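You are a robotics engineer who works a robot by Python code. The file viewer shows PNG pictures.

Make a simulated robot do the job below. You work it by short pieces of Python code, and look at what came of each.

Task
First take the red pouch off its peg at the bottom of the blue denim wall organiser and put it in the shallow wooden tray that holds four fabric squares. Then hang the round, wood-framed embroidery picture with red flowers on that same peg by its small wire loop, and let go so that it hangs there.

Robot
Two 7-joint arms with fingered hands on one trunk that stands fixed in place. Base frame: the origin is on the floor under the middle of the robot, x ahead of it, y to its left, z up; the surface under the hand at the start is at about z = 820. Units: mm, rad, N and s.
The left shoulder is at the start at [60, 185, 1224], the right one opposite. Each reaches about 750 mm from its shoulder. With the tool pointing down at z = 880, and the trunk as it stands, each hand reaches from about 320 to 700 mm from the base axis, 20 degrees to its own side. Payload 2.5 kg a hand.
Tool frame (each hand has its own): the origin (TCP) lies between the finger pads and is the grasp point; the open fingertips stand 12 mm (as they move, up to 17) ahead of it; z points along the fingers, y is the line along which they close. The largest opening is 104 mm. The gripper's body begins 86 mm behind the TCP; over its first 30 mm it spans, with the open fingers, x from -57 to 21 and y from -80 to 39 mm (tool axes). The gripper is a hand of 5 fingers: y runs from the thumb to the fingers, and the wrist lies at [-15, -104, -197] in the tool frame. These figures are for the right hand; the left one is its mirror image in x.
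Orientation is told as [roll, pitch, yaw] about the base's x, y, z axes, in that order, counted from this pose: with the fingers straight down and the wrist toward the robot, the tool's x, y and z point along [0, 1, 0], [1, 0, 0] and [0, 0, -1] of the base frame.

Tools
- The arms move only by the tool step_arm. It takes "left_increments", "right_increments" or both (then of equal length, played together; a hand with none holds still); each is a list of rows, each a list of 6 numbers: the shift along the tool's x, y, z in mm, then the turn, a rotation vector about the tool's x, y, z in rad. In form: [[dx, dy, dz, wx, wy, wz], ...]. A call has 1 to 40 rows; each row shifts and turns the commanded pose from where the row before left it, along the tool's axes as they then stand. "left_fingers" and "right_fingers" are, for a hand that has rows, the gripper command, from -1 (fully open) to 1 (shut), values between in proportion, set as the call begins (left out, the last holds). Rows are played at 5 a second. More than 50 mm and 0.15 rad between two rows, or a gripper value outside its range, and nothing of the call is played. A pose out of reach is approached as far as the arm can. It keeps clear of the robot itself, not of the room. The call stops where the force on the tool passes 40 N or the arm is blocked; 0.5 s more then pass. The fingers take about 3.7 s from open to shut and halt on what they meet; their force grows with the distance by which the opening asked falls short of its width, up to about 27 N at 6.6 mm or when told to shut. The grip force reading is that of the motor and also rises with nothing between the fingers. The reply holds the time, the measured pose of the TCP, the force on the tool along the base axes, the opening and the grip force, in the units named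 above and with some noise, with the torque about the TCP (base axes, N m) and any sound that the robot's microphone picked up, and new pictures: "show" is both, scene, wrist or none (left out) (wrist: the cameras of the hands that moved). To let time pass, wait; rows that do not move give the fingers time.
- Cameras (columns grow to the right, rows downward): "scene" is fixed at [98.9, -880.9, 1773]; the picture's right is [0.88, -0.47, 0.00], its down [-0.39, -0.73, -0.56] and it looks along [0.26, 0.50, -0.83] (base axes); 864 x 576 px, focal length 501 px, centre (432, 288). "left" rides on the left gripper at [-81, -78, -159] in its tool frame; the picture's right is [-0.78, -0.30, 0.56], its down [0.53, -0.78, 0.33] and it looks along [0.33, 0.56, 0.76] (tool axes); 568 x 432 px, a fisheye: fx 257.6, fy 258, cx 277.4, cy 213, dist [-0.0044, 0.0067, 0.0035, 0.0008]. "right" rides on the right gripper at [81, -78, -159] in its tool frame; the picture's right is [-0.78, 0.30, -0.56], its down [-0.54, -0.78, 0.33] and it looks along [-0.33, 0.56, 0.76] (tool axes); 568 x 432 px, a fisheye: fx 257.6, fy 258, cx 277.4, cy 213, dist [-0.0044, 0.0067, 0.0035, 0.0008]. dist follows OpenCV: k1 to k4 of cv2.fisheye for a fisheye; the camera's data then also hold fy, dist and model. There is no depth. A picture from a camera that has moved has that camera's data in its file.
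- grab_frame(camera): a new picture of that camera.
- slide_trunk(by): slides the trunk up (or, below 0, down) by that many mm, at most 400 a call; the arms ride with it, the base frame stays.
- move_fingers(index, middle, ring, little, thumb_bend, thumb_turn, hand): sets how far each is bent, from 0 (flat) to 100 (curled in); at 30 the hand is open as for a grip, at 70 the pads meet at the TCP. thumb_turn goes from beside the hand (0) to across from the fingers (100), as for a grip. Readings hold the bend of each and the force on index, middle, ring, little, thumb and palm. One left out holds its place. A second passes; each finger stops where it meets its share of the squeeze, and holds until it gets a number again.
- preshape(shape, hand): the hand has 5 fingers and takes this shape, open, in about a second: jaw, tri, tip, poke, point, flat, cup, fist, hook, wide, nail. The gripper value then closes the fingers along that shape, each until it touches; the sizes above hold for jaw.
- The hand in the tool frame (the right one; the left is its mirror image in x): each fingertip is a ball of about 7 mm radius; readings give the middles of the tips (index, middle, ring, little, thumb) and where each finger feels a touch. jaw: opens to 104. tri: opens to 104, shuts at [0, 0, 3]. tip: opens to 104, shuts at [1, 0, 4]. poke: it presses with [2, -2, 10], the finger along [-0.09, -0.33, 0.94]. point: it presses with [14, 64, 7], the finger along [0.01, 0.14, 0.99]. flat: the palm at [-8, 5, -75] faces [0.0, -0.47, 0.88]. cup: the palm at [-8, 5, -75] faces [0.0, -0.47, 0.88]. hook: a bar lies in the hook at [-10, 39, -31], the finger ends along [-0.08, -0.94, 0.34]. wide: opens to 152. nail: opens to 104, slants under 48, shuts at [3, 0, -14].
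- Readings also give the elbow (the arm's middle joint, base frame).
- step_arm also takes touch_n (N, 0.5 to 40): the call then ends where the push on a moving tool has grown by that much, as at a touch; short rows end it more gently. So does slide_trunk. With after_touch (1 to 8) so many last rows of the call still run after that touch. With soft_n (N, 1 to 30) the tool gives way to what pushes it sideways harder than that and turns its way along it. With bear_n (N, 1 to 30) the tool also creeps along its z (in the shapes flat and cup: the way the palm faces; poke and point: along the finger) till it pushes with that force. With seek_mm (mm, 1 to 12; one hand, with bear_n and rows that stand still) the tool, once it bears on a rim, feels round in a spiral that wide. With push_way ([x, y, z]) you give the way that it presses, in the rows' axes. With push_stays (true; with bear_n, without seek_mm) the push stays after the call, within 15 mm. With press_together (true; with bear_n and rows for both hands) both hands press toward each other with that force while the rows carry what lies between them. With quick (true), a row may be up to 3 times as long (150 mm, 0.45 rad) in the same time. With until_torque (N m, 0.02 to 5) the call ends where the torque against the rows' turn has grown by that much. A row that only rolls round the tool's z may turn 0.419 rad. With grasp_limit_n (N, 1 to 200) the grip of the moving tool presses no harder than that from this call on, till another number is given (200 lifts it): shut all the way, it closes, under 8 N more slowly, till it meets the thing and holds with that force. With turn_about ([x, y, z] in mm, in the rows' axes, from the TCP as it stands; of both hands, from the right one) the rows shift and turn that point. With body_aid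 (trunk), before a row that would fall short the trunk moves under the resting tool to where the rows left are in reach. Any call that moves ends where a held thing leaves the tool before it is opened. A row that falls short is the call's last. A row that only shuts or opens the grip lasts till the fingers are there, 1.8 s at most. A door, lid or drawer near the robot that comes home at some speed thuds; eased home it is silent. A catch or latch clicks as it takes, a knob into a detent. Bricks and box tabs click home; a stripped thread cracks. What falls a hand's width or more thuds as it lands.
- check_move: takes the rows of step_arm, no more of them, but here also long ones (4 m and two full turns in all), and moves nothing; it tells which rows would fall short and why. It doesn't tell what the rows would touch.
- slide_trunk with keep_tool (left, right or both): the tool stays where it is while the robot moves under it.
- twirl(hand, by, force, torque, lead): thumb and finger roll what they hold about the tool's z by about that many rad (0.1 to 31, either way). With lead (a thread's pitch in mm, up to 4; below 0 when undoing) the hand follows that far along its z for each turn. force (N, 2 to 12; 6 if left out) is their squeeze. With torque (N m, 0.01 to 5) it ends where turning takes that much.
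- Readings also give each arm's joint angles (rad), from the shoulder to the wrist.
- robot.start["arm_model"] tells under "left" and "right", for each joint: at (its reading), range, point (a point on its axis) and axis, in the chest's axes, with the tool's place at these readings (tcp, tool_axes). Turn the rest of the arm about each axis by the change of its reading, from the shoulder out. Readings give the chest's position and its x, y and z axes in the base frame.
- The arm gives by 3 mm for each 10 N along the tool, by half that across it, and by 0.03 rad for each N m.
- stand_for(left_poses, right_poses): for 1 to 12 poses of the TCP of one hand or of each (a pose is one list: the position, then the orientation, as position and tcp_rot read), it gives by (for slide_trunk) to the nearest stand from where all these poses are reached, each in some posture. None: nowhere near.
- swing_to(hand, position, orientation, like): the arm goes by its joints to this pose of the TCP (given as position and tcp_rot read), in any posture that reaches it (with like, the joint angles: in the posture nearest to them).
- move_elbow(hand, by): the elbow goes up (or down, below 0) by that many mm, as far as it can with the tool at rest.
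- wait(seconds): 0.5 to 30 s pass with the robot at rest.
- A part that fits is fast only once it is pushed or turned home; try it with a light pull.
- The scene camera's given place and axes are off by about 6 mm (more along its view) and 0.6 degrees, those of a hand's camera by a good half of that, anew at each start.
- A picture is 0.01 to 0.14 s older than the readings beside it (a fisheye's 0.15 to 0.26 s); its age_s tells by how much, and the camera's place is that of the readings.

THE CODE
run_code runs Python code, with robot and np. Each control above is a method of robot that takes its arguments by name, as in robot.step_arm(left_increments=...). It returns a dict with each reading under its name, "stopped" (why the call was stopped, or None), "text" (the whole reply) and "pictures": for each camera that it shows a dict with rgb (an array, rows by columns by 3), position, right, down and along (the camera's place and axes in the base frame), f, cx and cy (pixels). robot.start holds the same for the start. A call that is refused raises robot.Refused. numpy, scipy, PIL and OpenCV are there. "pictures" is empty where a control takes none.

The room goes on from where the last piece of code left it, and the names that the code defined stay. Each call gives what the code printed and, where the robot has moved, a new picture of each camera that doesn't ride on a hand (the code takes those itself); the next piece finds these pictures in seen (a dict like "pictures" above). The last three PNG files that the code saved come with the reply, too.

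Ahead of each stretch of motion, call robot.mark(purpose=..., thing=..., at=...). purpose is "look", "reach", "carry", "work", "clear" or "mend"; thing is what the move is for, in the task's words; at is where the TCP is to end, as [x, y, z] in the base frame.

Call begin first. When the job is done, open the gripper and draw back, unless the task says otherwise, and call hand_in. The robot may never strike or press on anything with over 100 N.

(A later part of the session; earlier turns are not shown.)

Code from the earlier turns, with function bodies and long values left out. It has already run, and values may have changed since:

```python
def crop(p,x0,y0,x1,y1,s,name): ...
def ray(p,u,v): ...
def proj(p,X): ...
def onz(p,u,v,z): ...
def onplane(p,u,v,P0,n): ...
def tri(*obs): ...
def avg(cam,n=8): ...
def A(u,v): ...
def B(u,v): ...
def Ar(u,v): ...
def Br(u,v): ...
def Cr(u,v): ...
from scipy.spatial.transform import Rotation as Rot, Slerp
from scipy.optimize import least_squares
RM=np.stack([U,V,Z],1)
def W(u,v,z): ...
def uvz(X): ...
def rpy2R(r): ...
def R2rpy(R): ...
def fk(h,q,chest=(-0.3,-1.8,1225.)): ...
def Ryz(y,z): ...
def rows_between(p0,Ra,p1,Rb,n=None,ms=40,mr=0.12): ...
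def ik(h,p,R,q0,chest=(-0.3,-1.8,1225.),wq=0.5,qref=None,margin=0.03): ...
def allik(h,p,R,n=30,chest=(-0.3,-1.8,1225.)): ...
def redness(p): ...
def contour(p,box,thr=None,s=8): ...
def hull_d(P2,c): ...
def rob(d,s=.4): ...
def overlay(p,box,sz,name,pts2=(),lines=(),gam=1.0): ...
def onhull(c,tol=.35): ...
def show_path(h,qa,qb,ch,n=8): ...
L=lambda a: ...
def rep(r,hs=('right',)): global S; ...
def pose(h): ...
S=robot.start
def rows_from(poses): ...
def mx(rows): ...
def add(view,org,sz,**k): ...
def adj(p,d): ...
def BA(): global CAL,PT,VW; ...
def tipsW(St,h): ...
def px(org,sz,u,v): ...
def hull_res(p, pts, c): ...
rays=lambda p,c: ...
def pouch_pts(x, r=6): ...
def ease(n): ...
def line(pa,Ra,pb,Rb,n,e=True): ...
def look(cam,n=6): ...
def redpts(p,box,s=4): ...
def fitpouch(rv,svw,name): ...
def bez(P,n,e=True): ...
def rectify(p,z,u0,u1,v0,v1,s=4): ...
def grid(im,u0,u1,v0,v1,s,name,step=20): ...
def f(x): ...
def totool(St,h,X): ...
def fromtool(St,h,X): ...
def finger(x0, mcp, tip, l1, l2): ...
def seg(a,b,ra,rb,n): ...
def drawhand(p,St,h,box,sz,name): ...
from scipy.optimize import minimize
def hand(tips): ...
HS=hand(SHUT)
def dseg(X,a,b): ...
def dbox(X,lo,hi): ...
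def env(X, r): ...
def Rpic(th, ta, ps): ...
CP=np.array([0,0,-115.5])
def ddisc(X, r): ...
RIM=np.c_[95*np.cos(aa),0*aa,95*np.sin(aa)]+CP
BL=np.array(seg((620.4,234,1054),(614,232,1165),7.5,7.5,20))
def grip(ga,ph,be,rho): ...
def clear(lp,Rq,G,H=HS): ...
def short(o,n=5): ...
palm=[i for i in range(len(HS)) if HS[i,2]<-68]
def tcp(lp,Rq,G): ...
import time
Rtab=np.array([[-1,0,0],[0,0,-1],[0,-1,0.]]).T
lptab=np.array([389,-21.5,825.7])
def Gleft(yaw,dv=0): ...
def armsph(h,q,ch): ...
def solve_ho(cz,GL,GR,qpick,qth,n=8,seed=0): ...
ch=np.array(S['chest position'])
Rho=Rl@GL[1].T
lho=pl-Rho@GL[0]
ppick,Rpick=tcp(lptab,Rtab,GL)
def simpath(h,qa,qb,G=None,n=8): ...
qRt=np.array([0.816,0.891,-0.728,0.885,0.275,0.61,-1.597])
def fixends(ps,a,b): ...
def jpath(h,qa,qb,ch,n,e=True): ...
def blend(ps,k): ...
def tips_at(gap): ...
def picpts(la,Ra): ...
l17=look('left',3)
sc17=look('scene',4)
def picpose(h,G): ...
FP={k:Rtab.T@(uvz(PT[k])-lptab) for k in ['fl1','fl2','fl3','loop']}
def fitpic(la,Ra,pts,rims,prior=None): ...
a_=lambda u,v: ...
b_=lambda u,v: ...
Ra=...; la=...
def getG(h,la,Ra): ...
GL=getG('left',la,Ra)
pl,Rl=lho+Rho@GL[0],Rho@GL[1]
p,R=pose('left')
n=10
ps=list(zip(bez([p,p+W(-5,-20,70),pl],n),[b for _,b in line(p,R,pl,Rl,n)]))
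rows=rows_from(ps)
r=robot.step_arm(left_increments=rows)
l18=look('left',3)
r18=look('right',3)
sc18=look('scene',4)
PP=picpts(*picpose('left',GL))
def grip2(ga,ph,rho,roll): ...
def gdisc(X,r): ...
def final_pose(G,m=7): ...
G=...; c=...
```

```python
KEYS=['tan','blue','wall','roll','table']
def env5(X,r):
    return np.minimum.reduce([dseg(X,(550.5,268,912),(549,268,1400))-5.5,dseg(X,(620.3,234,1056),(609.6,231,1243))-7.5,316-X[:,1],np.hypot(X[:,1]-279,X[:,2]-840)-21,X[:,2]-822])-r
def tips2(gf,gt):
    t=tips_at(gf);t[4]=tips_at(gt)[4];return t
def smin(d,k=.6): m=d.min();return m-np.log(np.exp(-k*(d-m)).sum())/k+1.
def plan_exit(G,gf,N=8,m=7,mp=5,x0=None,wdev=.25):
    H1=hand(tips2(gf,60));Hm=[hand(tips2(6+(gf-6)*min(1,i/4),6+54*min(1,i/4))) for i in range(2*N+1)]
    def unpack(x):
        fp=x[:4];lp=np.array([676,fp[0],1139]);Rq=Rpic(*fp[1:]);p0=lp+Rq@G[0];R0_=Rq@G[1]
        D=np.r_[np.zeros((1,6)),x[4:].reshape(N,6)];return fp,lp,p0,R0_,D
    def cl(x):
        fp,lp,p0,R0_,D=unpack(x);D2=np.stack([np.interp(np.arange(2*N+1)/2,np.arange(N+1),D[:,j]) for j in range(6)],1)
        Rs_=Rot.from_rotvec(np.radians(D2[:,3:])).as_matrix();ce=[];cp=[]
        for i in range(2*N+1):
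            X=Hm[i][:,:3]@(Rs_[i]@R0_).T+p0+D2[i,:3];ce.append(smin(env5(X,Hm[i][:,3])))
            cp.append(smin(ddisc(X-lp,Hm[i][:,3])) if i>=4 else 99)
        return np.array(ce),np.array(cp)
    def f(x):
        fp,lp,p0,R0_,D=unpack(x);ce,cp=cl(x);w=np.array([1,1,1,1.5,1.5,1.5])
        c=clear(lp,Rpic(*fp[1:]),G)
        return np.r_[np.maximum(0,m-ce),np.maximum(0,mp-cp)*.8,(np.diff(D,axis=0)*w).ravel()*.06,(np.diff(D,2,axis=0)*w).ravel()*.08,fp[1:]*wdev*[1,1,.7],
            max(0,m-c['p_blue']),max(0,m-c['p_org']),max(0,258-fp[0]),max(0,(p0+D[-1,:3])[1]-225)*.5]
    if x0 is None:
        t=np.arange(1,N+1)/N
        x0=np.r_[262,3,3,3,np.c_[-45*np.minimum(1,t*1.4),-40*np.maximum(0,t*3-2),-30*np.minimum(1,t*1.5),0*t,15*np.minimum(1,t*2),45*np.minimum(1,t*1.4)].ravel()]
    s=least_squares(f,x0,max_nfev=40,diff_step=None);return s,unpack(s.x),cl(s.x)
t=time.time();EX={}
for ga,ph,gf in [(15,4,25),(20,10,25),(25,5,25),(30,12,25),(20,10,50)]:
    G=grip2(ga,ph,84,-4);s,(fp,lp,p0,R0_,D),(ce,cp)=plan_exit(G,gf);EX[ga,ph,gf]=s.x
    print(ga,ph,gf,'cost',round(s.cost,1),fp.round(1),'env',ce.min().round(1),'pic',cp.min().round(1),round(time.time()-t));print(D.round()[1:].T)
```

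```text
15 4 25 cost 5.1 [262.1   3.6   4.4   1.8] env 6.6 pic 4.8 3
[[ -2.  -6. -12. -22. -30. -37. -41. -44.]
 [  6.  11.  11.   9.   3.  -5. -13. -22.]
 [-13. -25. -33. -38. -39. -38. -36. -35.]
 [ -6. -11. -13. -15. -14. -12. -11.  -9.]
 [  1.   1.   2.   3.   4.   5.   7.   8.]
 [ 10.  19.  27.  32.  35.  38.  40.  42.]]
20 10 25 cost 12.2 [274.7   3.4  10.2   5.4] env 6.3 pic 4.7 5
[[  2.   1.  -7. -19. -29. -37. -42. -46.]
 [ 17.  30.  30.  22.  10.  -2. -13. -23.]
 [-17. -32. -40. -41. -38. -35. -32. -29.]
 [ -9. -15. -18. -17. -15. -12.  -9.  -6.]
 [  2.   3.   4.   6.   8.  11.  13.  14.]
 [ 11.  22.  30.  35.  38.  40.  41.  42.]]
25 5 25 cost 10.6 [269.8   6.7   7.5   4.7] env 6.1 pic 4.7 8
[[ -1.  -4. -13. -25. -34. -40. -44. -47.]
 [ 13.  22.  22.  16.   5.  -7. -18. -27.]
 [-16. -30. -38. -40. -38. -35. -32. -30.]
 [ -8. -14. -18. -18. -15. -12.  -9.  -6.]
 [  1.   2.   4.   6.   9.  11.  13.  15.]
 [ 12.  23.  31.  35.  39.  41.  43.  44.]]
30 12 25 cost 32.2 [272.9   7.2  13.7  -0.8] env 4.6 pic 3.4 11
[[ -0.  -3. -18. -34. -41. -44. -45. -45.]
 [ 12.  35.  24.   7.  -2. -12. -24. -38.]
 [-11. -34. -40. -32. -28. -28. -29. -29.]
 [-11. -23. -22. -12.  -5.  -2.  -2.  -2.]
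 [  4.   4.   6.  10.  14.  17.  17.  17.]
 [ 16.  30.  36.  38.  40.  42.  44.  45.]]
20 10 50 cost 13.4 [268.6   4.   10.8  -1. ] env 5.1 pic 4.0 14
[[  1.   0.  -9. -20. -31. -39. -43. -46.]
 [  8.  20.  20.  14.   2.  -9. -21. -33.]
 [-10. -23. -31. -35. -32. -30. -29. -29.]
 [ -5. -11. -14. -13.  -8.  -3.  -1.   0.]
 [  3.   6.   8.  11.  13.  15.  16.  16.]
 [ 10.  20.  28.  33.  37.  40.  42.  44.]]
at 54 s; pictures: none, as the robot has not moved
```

```python
a_=lambda u,v:px((300,170),6,u,v);b_=lambda u,v:px((200,150),4,u,v);c_=lambda u,v:px((0,0),2,u,v)
FP['loop']=np.array([0,-2,0.])
la,Ra=fitpic(*picpose('left',GL),[(sc18,'fl1',a_(226,636)),(sc18,'fl3',a_(346,624)),(sc18,'loop',a_(154,850)),(l18,'loop',b_(875,205))],
 [(l18,5.3,[b_(480,297),b_(720,222),b_(845,285),b_(100,655),b_(200,692),b_(600,555)]),(l18,-5.3,[b_(300,325),b_(500,218),b_(700,177)]),
  (r18,5.3,[c_(510,579),c_(700,616),c_(763,660)]),(r18,-5.3,[c_(730,691),c_(620,677)]),(sc18,5.3,[a_(472,470),a_(420,700)]),(sc18,-5.3,[a_(76,620)])])
GL=getG('left',la,Ra)
GR=grip2(14,4,84.5,0);prh,Rrh=la+Ra@GR[0],Ra@GR[1]
q_,e=ik('right',prh,Rrh,np.array(S['right_joint angles']),ch);print(q_,e);qRh=q_
p,R=pose('right');n=9
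ps=list(zip(bez([p,prh+Rrh@np.array([45,0,-22]),prh],n),[b for _,b in line(p,R,p,Rrh,6)]+[Rrh]*3))
H50=hand(tips_at(50))
print([round(ddisc((H50[:,:3]@R_.T+p_-la)@Ra,H50[:,3]).min()) for p_,R_ in ps])
qRpt,e=ik('right',*tcp([676,205,1145],Rpic(30,14,3),GR),qRt,ch);print(qRpt,e,short(clear(np.array([676,205,1145]),Rpic(30,14,3),GR)))
rows=rows_from(ps)
c=robot.check_move(right_increments=rows+rows_from([ps[-1]]+jpath('right',qRh,qRpt,ch,20)[1:]))['text'];print(mx(rows),c[:250])
```

```text
fit [-1.1 -0.   0.5] [-0.2 -0.1  0.5] [-0.4  0.3 -0.3 -0.2  0.5 -0.1  0.1 -0.3  0.7  0.2  0.2  0.5  0.9  2.3
  0.  -1.  -0.4  0.6  1.8 -0.1 -0.2 -1.3 -0.5 -0.1  0.6]
[-0.104  1.352  0.852  1.94  -0.879  1.788 -1.812] 0.0039286654832958665
[56, 49, 40, 30, 23, 21, 20, 16, 10, 5]
[ 0.601  0.774 -0.398  1.118  0.426  0.31  -1.701] 0.0027549345646379576 {'h_table': -12.5, 'p_blue': 38.6, 'p_pk': 61.5, 'h_tray': 80.3, 'h_roll': 92.0}
(9, np.float64(12.9), np.float64(0.048)) every row is in reach
right fingertips at the last pose, as now bent (base frame): [[684.0, -392.0, 957.0], [679.0, -383.0, 971.0], [672.0, -373.0, 981.0], [660.0, -359.0, 987.0], [628.0, -449.0, 981.0]]
at 54 s; pictures: scene
```

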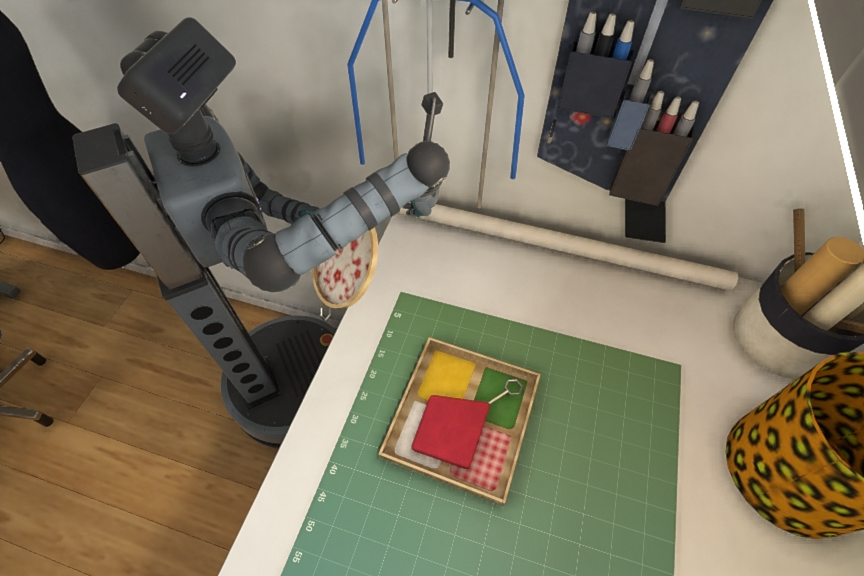

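```python
hx=np.radians(np.arange(0,361,60));HV=np.c_[17.3*np.cos(hx),-2+0*hx,17.3*np.sin(hx)]
HEX=np.concatenate([np.linspace(HV[i],HV[i+1],5,endpoint=False) for i in range(6)])
def dpeg(X): return np.minimum(dbox(X,(673,243,1145.5),(679,320,1152)),dbox(X,(673,243,1145),(679,249,1158.5)))
def thr_clear(x,G):
    lp=x[:3];Rq=Rpic(*x[3:]);X=(HS[:,:3]@G[1].T+G[0])@Rq.T+lp;Pm=RIM@Rq.T+lp
    return np.array([smin(env5(X,HS[:,3])),ddisc((BL[:,:3]-lp)@Rq,BL[:,3]).min(),309-6-Pm[:,1].max(),
      (np.minimum(dbox(Pm,(784,273,1139),(826,320,1245)),dbox(Pm,(818,272,1005),(935,320,1200)))-6).min(),dpeg(HEX@Rq.T+lp).min()-1.3])
def plan_thread(G,fp,x0,m=10):
    N=len(x0);end=np.r_[676,fp[0],1147,fp[1:]]
    def full(x):
        D=np.r_[x.reshape(N,6),[end]];return D,np.stack([np.interp(np.arange(3*N+1)/3,np.arange(N+1),D[:,j]) for j in range(6)],1)
    def f(x):
        D,D2=full(x);C=np.array([thr_clear(d,G) for d in D2]);w=np.array([1,1,1,2,2,2])
        return np.r_[np.maximum(0,m-C[:,:4]).ravel(),(D[:,0]-676)*2,(D[:,2]-np.interp(D[:,1],[255,268],[1152,1149]))*.7,(np.diff(D,axis=0)*w).ravel()*.08,(np.diff(D,2,axis=0)*w).ravel()*.1,D[0,1]-225]
    s=least_squares(f,np.array(x0,float).ravel(),max_nfev=60);D,D2=full(s.x)
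    print('cost',s.cost);print(np.c_[D,np.array([thr_clear(d,G) for d in D])].round(1));return D
G=grip2(14,4,84.5,-4)
xa=[[676,225,1152,32,20,0],[676,240,1152,32,20,-3],[676,255,1152,32,20,-6],[676,270,1150,30,19,-10],[676,277,1149,24,17,-10],[676,277,1149,16,14,-5],[676,270,1149,9,9,0]]
xb=[[676,225,1152,25,14,-30],[676,235,1152,22,14,-30],[676,245,1152,20,13,-25],[676,255,1150,16,12,-20],[676,262,1149,13,10,-15],[676,265,1149,10,8,-8],[676,265,1149,7,6,-3]]
Da=plan_thread(G,[262,3.6,4.4,1.8],xa);Db=plan_thread(G,[262,3.6,4.4,1.8],xb)
```

```text
cost 21.098877235220023
[[ 676.   225.1 1152.    40.4   16.9   -9.2   13.7   29.3   83.8   57.2
    15.5]
 [ 676.   245.2 1151.9   39.    17.    -9.1   13.    18.9   63.9   38.1
     6.2]
 [ 676.   263.6 1150.1   36.9   17.2   -8.9   10.7   12.7   45.8   21.5
     6.8]
 [ 676.   277.3 1149.1   32.4   17.7   -8.5   10.3   10.4   32.3   10.
     7.6]
 [ 676.   282.8 1149.1   25.    17.    -7.4   10.8   12.3   26.7   14.1
     7.8]
 [ 676.   281.9 1149.1   16.9   13.9   -5.5   10.8   15.6   26.3   23.7
     8.3]
 [ 676.   275.8 1149.     9.7    8.8   -2.7   10.8   16.3   30.4   27.9
     9. ]
 [ 676.   262.  1147.     3.6    4.4    1.8    9.     6.    41.7   36.5
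     8.5]]
cost 21.098877728455047
[[ 676.   225.1 1152.    40.4   16.9   -9.2   13.7   29.3   83.9   57.2
    15.5]
 [ 676.   245.2 1151.9   39.    17.    -9.1   13.    18.9   63.9   38.1
     6.2]
 [ 676.   263.6 1150.1   36.9   17.2   -8.9   10.7   12.7   45.8   21.5
     6.8]
 [ 676.   277.3 1149.1   32.4   17.7   -8.5   10.3   10.4   32.3   10.
     7.6]
 [ 676.   282.8 1149.1   25.    17.    -7.4   10.8   12.3   26.7   14.1
     7.8]
 [ 676.   281.9 1149.1   16.9   13.9   -5.5   10.8   15.6   26.3   23.7
     8.3]
 [ 676.   275.8 1149.     9.7    8.8   -2.7   10.8   16.3   30.4   27.9
     9. ]
 [ 676.   262.  1147.     3.6    4.4    1.8    9.     6.    41.7   36.5
     8.5]]
at 54 s; pictures: none, as the robot has not moved
```

```python
robot.mark(purpose='reach',thing='embroidery picture',at=L(prh))
r=robot.step_arm(right_increments=rows,right_fingers=0.42);rep(r,('left','right'))
l19=look('left',3);r19=look('right',3);sc19=look('scene',3)
PP=picpts(*picpose('left',GL))
overlay(l19,(180,150,460,432),4,'a.png',proj(l19,tipsW(r,'right')),[proj(l19,x) for x in PP],gam=.8)
overlay(r19,(0,0,568,432),2,'b.png',proj(r19,tipsW(r,'left')),[proj(r19,x) for x in PP],gam=.8)
g=getG('right',*picpose('left',GL));print(g[0],GR[0],np.degrees(Rot.from_matrix(GR[1].T@g[1]).as_rotvec()))
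```

```text
t 56.7 stopped: None chest [1.7, -1.8, 1061.9]
left uvz [282.6   4.1 969.9] y [-0.583 -0.557  0.591] z [ 0.809 -0.462  0.363] F [ 0.3 -0.3 -0.3] M [ 0.   -0.03 -0.03]
  gap 4.7 grip 27.3 bend [66.0, 68.0, 70.0, 71.0, 68.0, 100.0] ff [16.8, 7.1, 1.9, 0.0, 24.8, 0.1]
  tips [[-0.9, 12.3, 4.0], [11.1, 10.2, 4.6], [27.6, 7.2, 0.4], [41.6, 7.3, -12.2], [0.9, -8.7, 1.7]]
  q [0.199, 0.145, -1.031, 1.869, -0.614, 0.871, 0.073] elbow [-60. 233. 800.]
right uvz [ 371.    20.7 1060.1] y [ 0.554  0.512 -0.656] z [-0.83   0.394 -0.394] F [1.1 0.1 0.1] M [-0.01  0.03  0.03]
  gap 43.7 grip 0.1 bend [53.0, 53.0, 53.0, 53.0, 53.0, 100.0] ff [0.0, 0.0, 0.2, 0.3, 0.1, 0.1]
  tips [[5.6, 28.4, 3.8], [-11.5, 29.0, 3.6], [-26.8, 28.9, -0.1], [-41.4, 30.8, -12.1], [-1.7, -29.7, 2.7]]
  q [0.869, 1.957, -0.557, 1.941, -0.515, 1.426, -2.239] elbow [ 311. -309. 1136.]
  * left_touch [[-2.1, 8.9, 4.0], [10.6, 4.0, 2.6], [25.0, 2.2, -0.2], None, [1.6, -4.2, 3.1]]
  * right_touch [None, None, None, [-47.7, 17.8, -65.7], None]
  * right joints allow a turn about the tool's z of [1.571, -0.698]
[ -22.171   -2.327 -196.551] [ -20.442    0.    -197.49 ] [ 0.634 -0.093 -0.398]
at 57 s; pictures: scene, a.png, b.png
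```

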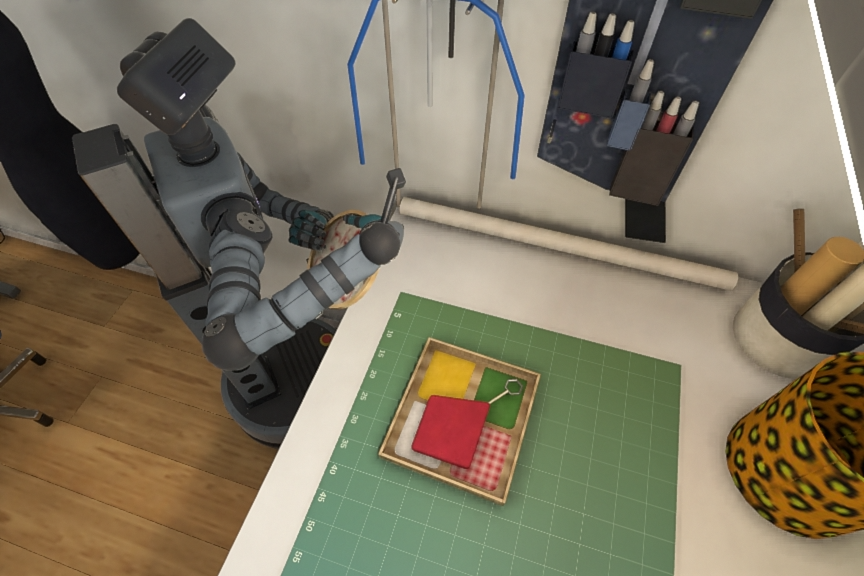

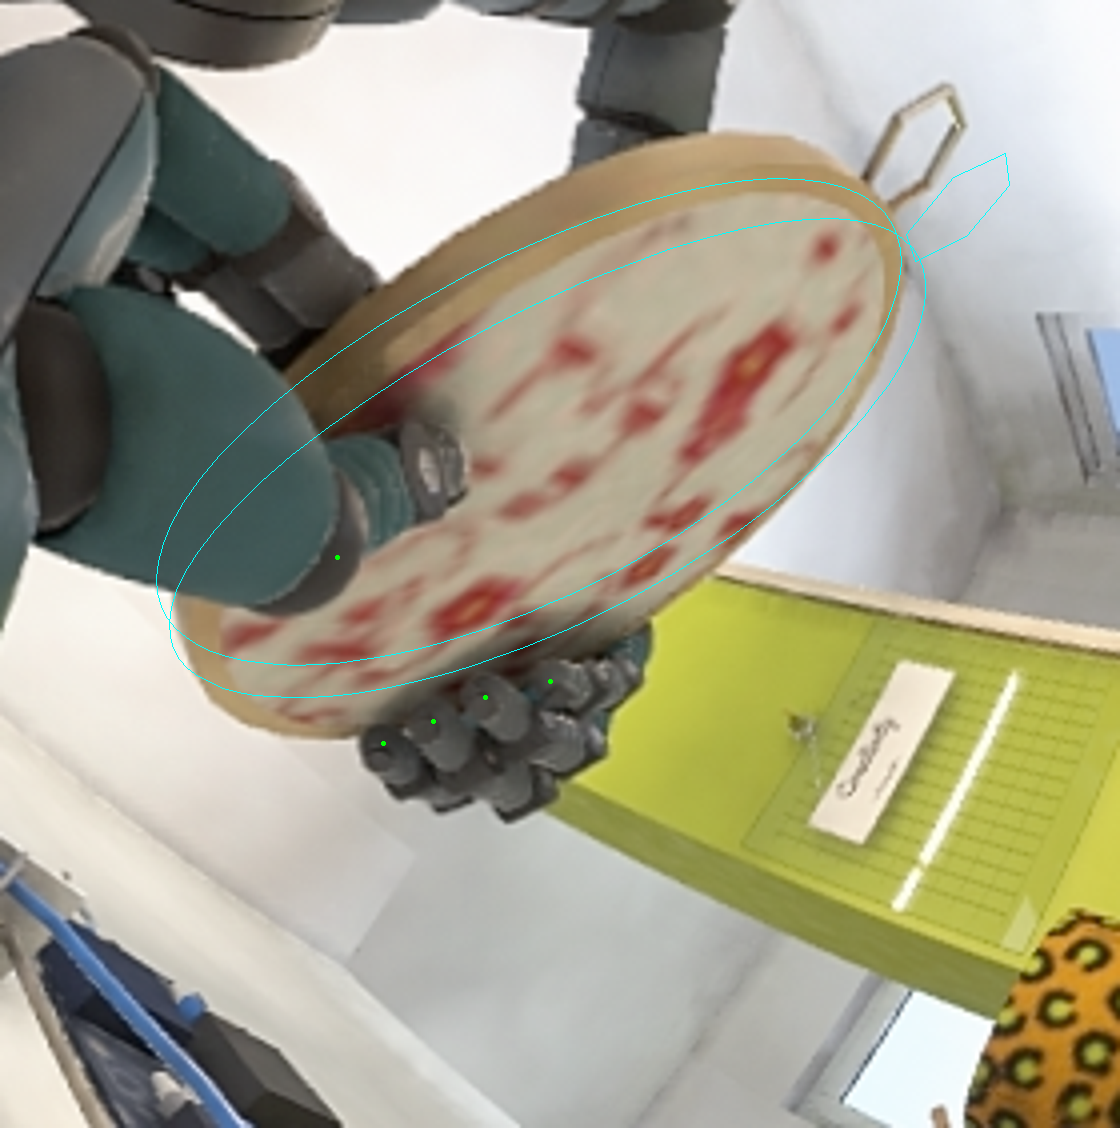

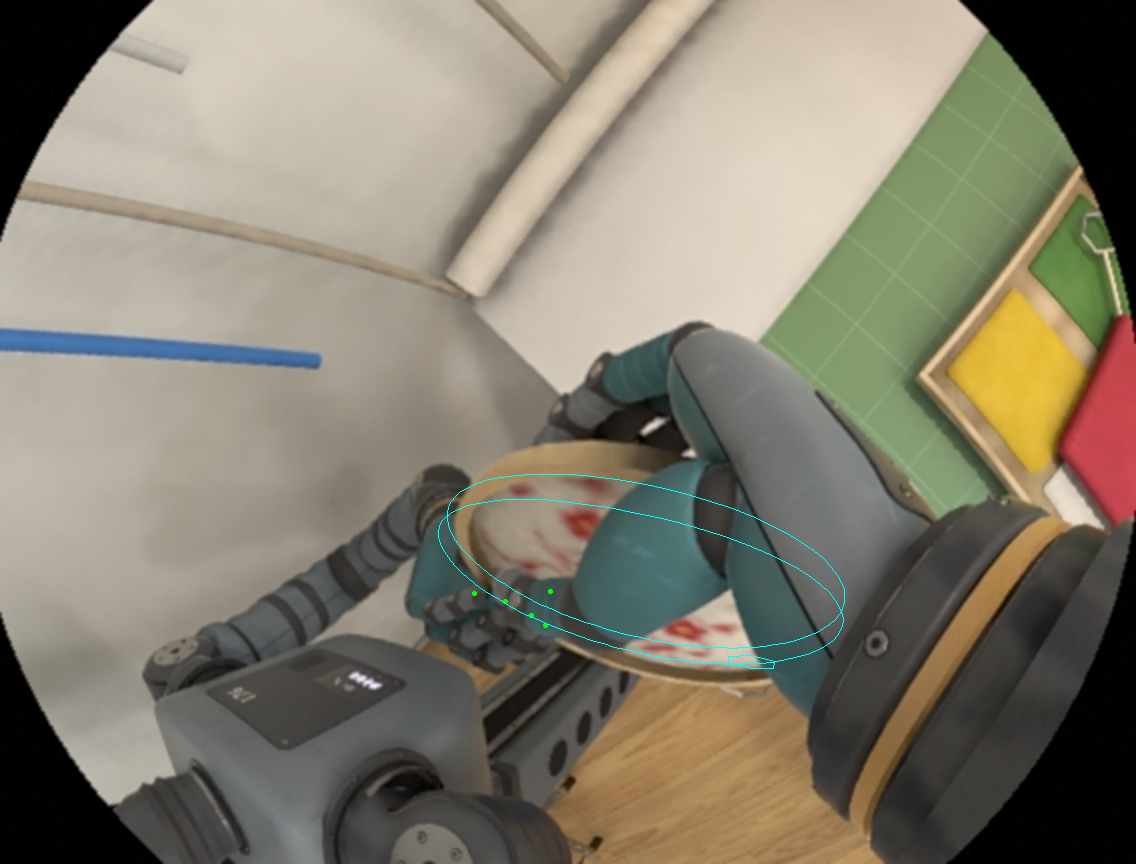

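```python
b_=lambda u,v:px((180,150),4,u,v)
la,Ra=picpose('left',GL);Ra2=Ra@Rot.from_rotvec([.12,0,0]).as_matrix();la2=la+Ra@CP-Ra2@CP
la,Ra=fitpic(la2,Ra2,[(l19,'loop',b_(915,148)),(r19,'fl2',c_(583,522)),(r19,'fl3',c_(684,629))],
 [(l19,5.3,[b_(760,166),b_(901,255),b_(790,490),b_(195,690),b_(310,739)]),(l19,-5.3,[b_(380,290),b_(570,172),b_(735,131)]),
  (r19,5.3,[c_(600,440),c_(520,449),c_(460,495)]),(r19,-5.3,[c_(740,685),c_(630,674)])])
GL=getG('left',la,Ra);print('left grip',GL[0],GL[1])
PP=picpts(la,Ra)
overlay(l19,(180,150,460,432),4,'a.png',proj(l19,tipsW(r,'right')),[proj(l19,x) for x in PP],gam=.8)
overlay(r19,(190,170,430,370),4,'b.png',proj(r19,[la+Ra@FP[k] for k in FP]),[proj(r19,x) for x in PP],gam=.8)
g=getG('right',la,Ra);print(g[0],GR[0],np.degrees(Rot.from_matrix(GR[1].T@g[1]).as_rotvec()))
print((fromtool(S,'right',[-47.7,17.8,-65.7])-la)@Ra-CP)
```

```text
fit [ 0.1 -0.2 -2.3] [ 1.7  3.5 -2.6] [ -1.4  -1.4  -1.9   5.2  33.3 -13.2   0.3   0.    0.4   0.    1.1  -0.1
  -0.5  -0.2   1.2  -0.4   0.5   0.3   1.4]
left grip [  73.886    0.723 -110.451] [[ 0.069  0.045 -0.997]
 [-0.233 -0.971 -0.06 ]
 [-0.97   0.236 -0.057]]
[ -17.095  -16.996 -197.891] [ -20.442    0.    -197.49 ] [-2.322 -3.802 -8.763]
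[-89.155   4.796 -47.161]
at 57 s; pictures: a.png, b.png
```

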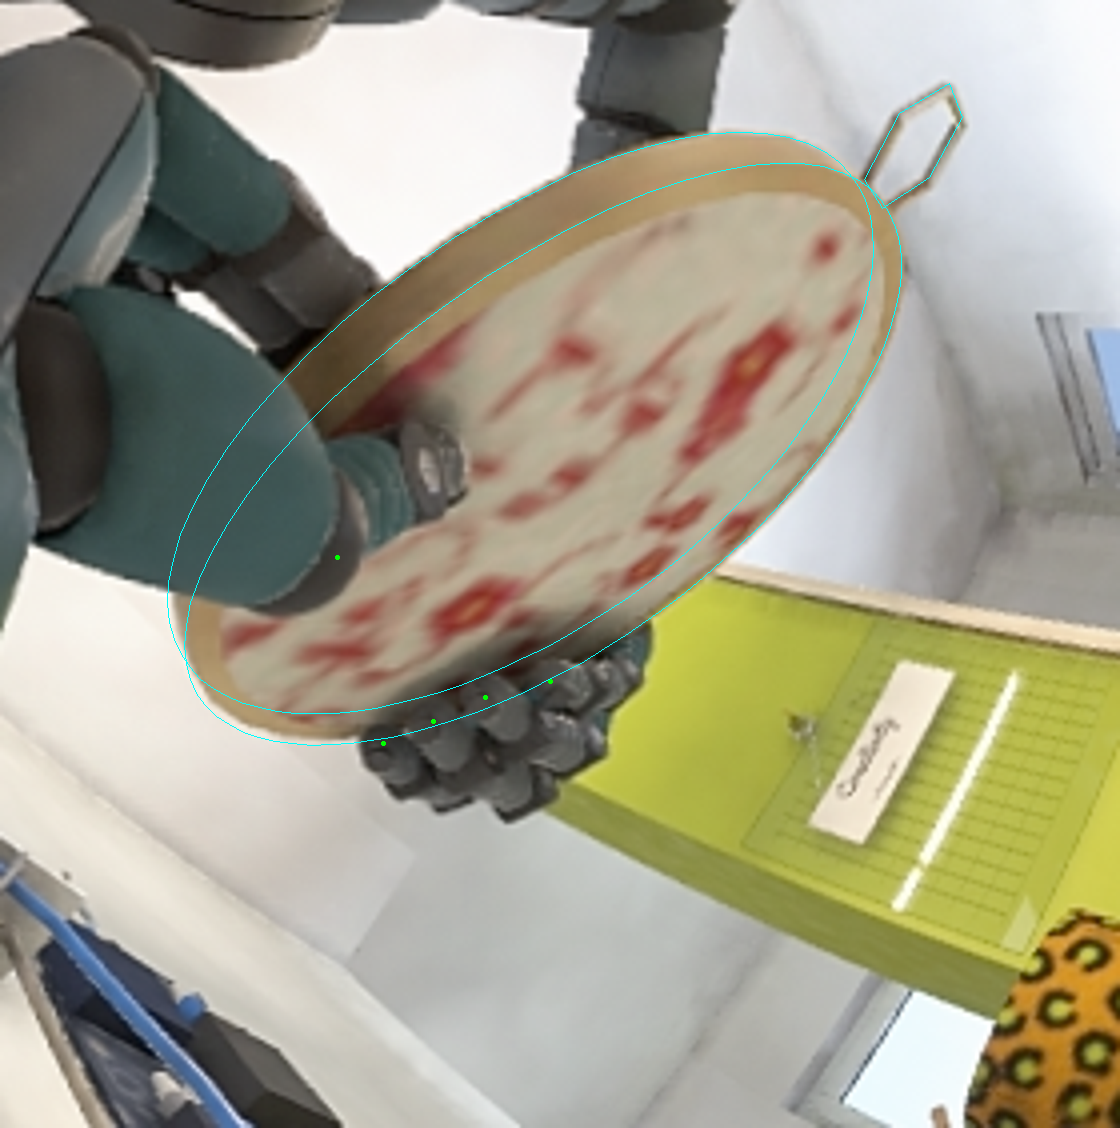

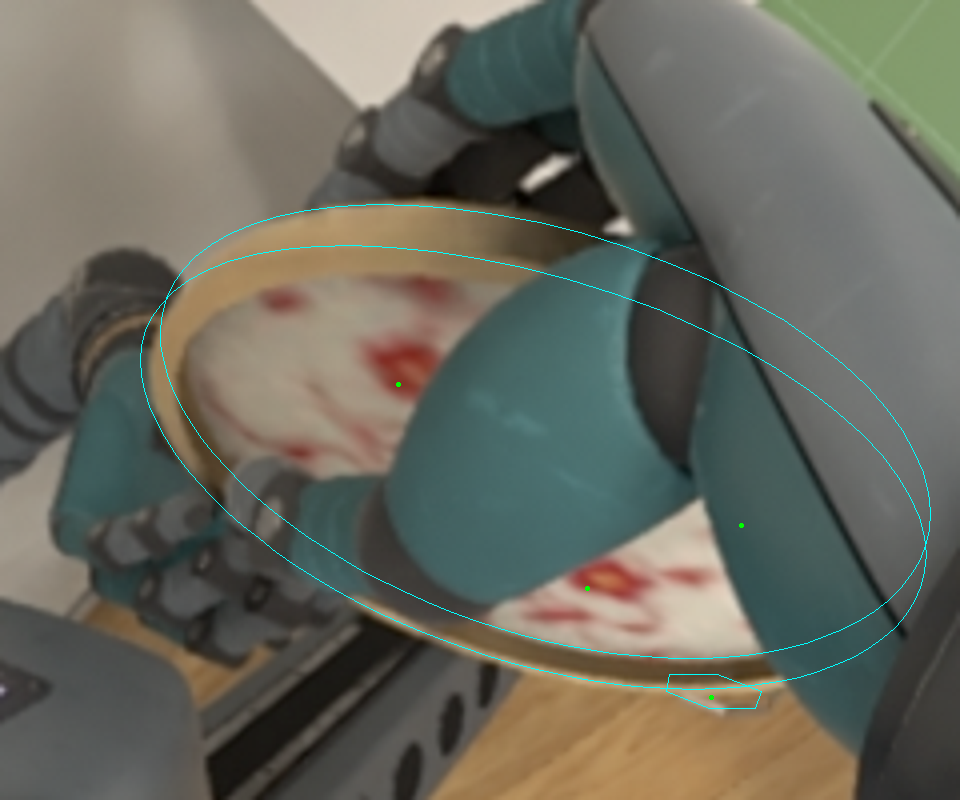

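```python
for k in ['fl1','fl2','fl3']: FP[k][1]=1.5
la,Ra=fitpic(la,Ra,[(l19,'loop',b_(915,148)),(r19,'fl2',c_(583,522)),(r19,'fl1',c_(684,629))],
 [(l19,5.3,[b_(760,166),b_(901,255),b_(790,490),b_(195,690),b_(310,739)]),(l19,-5.3,[b_(380,290),b_(570,172),b_(735,131)]),
  (r19,5.3,[c_(600,440),c_(520,449),c_(460,495)]),(r19,-5.3,[c_(740,685),c_(630,674)])])
g=getG('right',la,Ra);print(g[0],np.degrees(Rot.from_matrix(GR[1].T@g[1]).as_rotvec()))
Gt=grip2(14.5,5,85,-5);pt_=la+Ra@(Gt[0]+[0,-7,0]);Rt_=Ra@Gt[1]
rows=rows_from(line(*pose('right'),pt_,Rt_,3))+[[0]*6]*7;print(np.round(rows[:3],2))
r=robot.step_arm(right_increments=rows,right_fingers=1);rep(r,('left','right'))
l20=look('left',2);r20=look('right',2)
overlay(l20,(180,150,460,432),4,'a.png',proj(l20,tipsW(r,'right')),gam=.8)
overlay(r20,(190,170,430,370),4,'b.png',gam=.8)
```

```text
fit [ 1.7 -1.2  0.5] [ 0.1 -1.1 -1.1] [-0.5  0.3 -0.4  4.  -2.4  1.4  0.3  0.5  1.7 -1.2  1.   0.  -0.4 -0.4
 -0.  -0.6  1.2  0.1  0.9]
[ -16.145  -17.51  -197.751] [-3.537 -2.821 -8.76 ]
[[-0.64  3.15 -1.31  0.02  0.01  0.02]
 [-0.78  4.31 -1.89  0.03  0.01  0.03]
 [-0.47  3.11 -1.46  0.02  0.01  0.02]]
t 59.2 stopped: None chest [1.8, -1.9, 1061.9]
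left uvz [282.7   4.1 970.2] y [-0.582 -0.557  0.592] z [ 0.81  -0.461  0.363] F [-0.4  1.1  0.8] M [0.01 0.01 0.  ]
  gap 4.6 grip 26.6 bend [67.0, 68.0, 70.0, 71.0, 68.0, 100.0] ff [15.8, 5.9, 3.9, 0.2, 25.5, 0.1]
  tips [[-3.7, 10.1, 3.6], [9.7, 10.3, 4.3], [27.8, 7.0, 1.3], [43.5, 6.9, -13.4], [-0.5, -8.7, 2.2]]
  q [0.197, 0.145, -1.031, 1.869, -0.614, 0.871, 0.073] elbow [-60. 233. 800.]
right uvz [ 378.8   22.6 1053.6] y [ 0.501  0.488 -0.715] z [-0.858  0.391 -0.334] F [ 0.1 -0.6  0.6] M [ 0.03 -0.04  0.02]
  gap 6.0 grip 27.1 bend [69.0, 69.0, 69.0, 54.0, 67.0, 100.0] ff [15.0, 5.5, 5.2, 0.0, 24.8, 0.0]
  tips [[8.5, 8.8, 4.0], [-10.3, 8.6, 3.2], [-28.4, 8.9, 0.1], [-43.7, 30.7, -12.5], [1.0, -11.8, 3.4]]
  q [0.805, 1.894, -0.531, 1.878, -0.522, 1.471, -2.197] elbow [ 325. -303. 1127.]
  * left_mean force [-0.53, -0.06, 0.06]
  * left_touch [[-5.2, 7.0, 4.2], [9.8, 4.6, 2.4], [27.7, 2.9, 0.3], None, [1.8, -5.3, 3.0]]
  * right_mean force [0.3, -0.18, 0.02]
  * right_touch [[9.4, 5.7, 4.6], [-10.2, 4.3, 3.1], [-28.3, 4.3, 0.0], None, [1.4, -5.4, 3.5]]
  * right joints allow a turn about the tool's z of [1.396, -0.698]
at 59 s; pictures: scene, a.png, b.png
```

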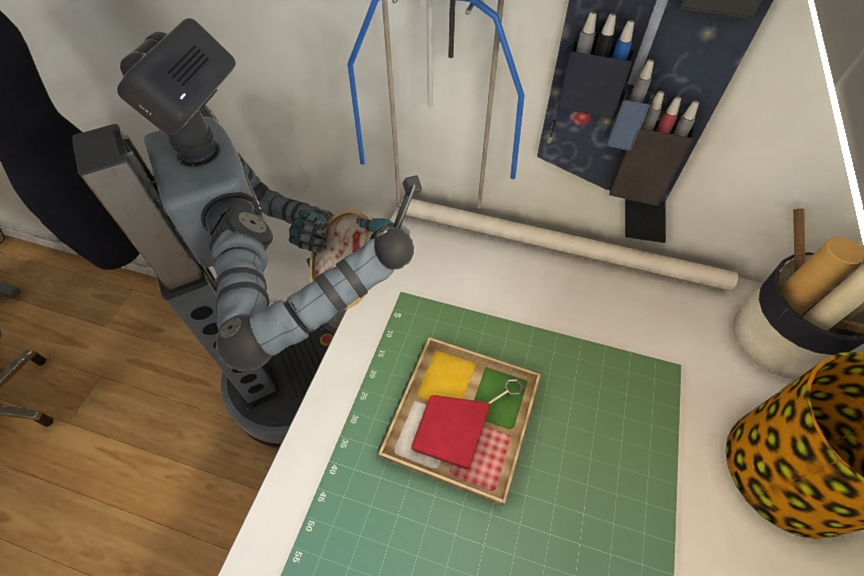

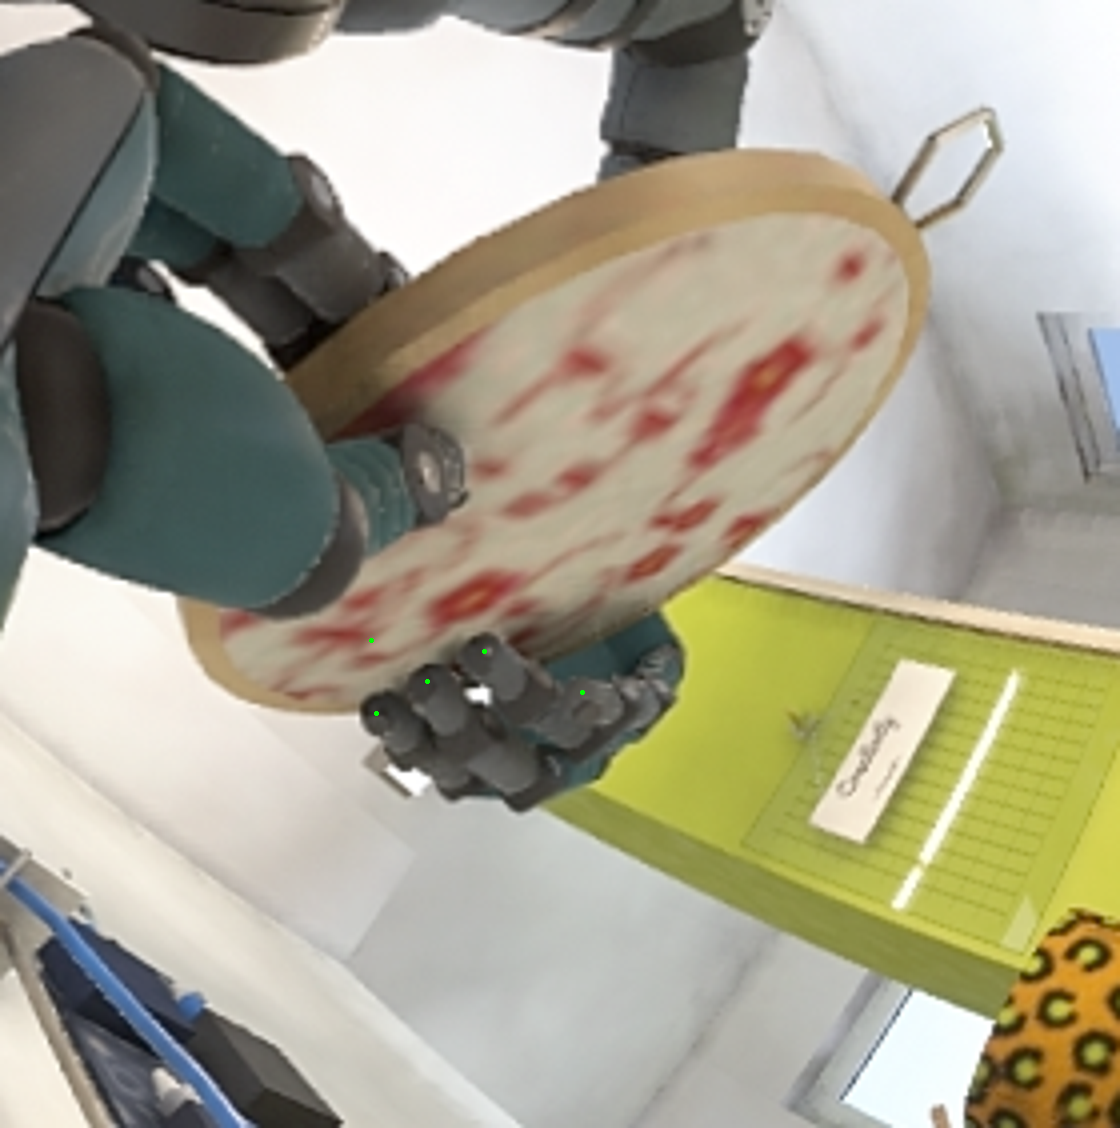

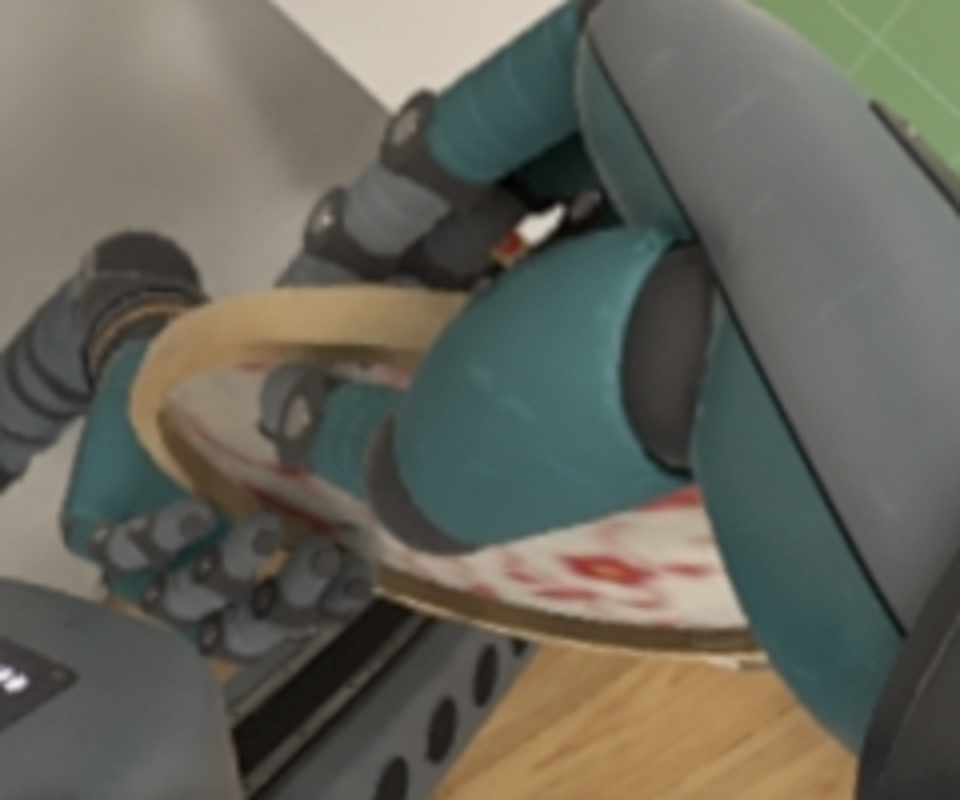

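```python
p,R=pose('left');pend=W(205,90,865)
robot.mark(purpose='clear',thing='embroidery picture',at=L(pend))
n=11
C=bez([p,p+R@np.array([8,0,-85]),pend],n);Rs=[R]*4+[b for _,b in line(p,R,p,Rpick,n-4)]
ps=[(p,R)]*7+list(zip(C,Rs))
HL50=hand(tips_at(55))*[-1,1,1,1];lb,Rb=picpose('right',grip2(14.5,5,85,0))
print([round(ddisc((HL50[:,:3]@R_.T+p_-lb)@Rb,HL50[:,3]).min()) for p_,R_ in ps[6:]])
rows=rows_from(ps);c=robot.check_move(left_increments=rows)['text'];print(mx(rows),c[:150])
if mx(rows)[2]>.149:
    n=14;C=bez([p,p+R@np.array([8,0,-85]),pend],n);Rs=[R]*4+[b for _,b in line(p,R,p,Rpick,n-4)];ps=[(p,R)]*7+list(zip(C,Rs));rows=rows_from(ps)
    print(mx(rows),[round(ddisc((HL50[:,:3]@R_.T+p_-lb)@Rb,HL50[:,3]).min()) for p_,R_ in ps[6:]])
assert c.startswith('every')
r=robot.step_arm(left_increments=rows,left_fingers=-0.6);rep(r,('left','right'))
l21=look('left',3);r21=look('right',3);sc21=look('scene',3)
GR=grip2(14.5,5,85,0);PP=picpts(*picpose('right',GR))
overlay(l21,(220,60,460,260),4,'a.png',proj(l21,tipsW(r,'right')),[proj(l21,x) for x in PP],gam=.8)
overlay(r21,(190,170,430,370),4,'b.png',lines=[proj(r21,x) for x in PP],gam=.8)
```

```text
[19, 19, 18, 16, 14, 20, 31, 43, 55, 66, 78, 88, 97]
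(18, np.float64(18.5), np.float64(0.177)) every row is in reach
left fingertips at the last pose, as now bent (base frame): [[206.0, -86.0, 877.0], [216.0, -76.0, 876.0], [227.0, -61.0, 873.0]
(21, np.float64(14.5), np.float64(0.123)) [19, 19, 18, 17, 15, 14, 18, 26, 35, 45, 54, 64, 73, 82, 90, 97]
t 64.2 stopped: None chest [1.6, -1.8, 1063.0]
left uvz [216.9  61.2 914.7] y [-0.318 -0.366  0.875] z [ 0.942 -0.222  0.25 ] F [ 0.8  1.  -0.5] M [ 0.03 -0.03 -0.02]
  gap 85.4 grip 0.1 bend [37.0, 38.0, 38.0, 38.0, 38.0, 99.0] ff [0.1, 0.0, 0.0, 0.0, 0.0, 0.1]
  tips [[-5.8, 50.4, 4.4], [11.4, 48.7, 3.9], [27.6, 49.2, 0.2], [42.5, 48.3, -14.5], [0.4, -50.4, 2.8]]
  q [-0.278, 0.365, -0.862, 1.983, -0.387, 0.958, -0.042] elbow [-189.  188.  812.]
right uvz [ 378.9   22.5 1053.7] y [ 0.5    0.487 -0.717] z [-0.858  0.391 -0.333] F [0.4 0.6 0.7] M [ 0.04 -0.04 -0.01]
  gap 5.2 grip 26.8 bend [69.0, 70.0, 70.0, 64.0, 67.0, 100.0] ff [16.0, 5.5, 3.8, 0.1, 24.5, 0.0]
  tips [[5.4, 8.8, 4.4], [-10.3, 8.6, 3.2], [-26.5, 8.3, 0.7], [-42.7, 18.3, -13.2], [0.0, -11.1, 2.7]]
  q [0.805, 1.892, -0.534, 1.876, -0.524, 1.471, -2.201] elbow [ 325. -303. 1127.]
  * left hand out of reach, approached as far as the arm can row 16 (row 16: the arm would meet the robot's body; short by 5.0 mm and 0.035 rad)
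  * right_touch [[5.9, 5.3, 4.3], [-10.2, 4.4, 3.3], [-25.8, 2.9, -0.1], None, [-0.5, -5.4, 2.3]]
  * left joints allow a turn about the tool's z of [0.0, -1.396]
at 64 s; pictures: scene, a.png, b.png
```

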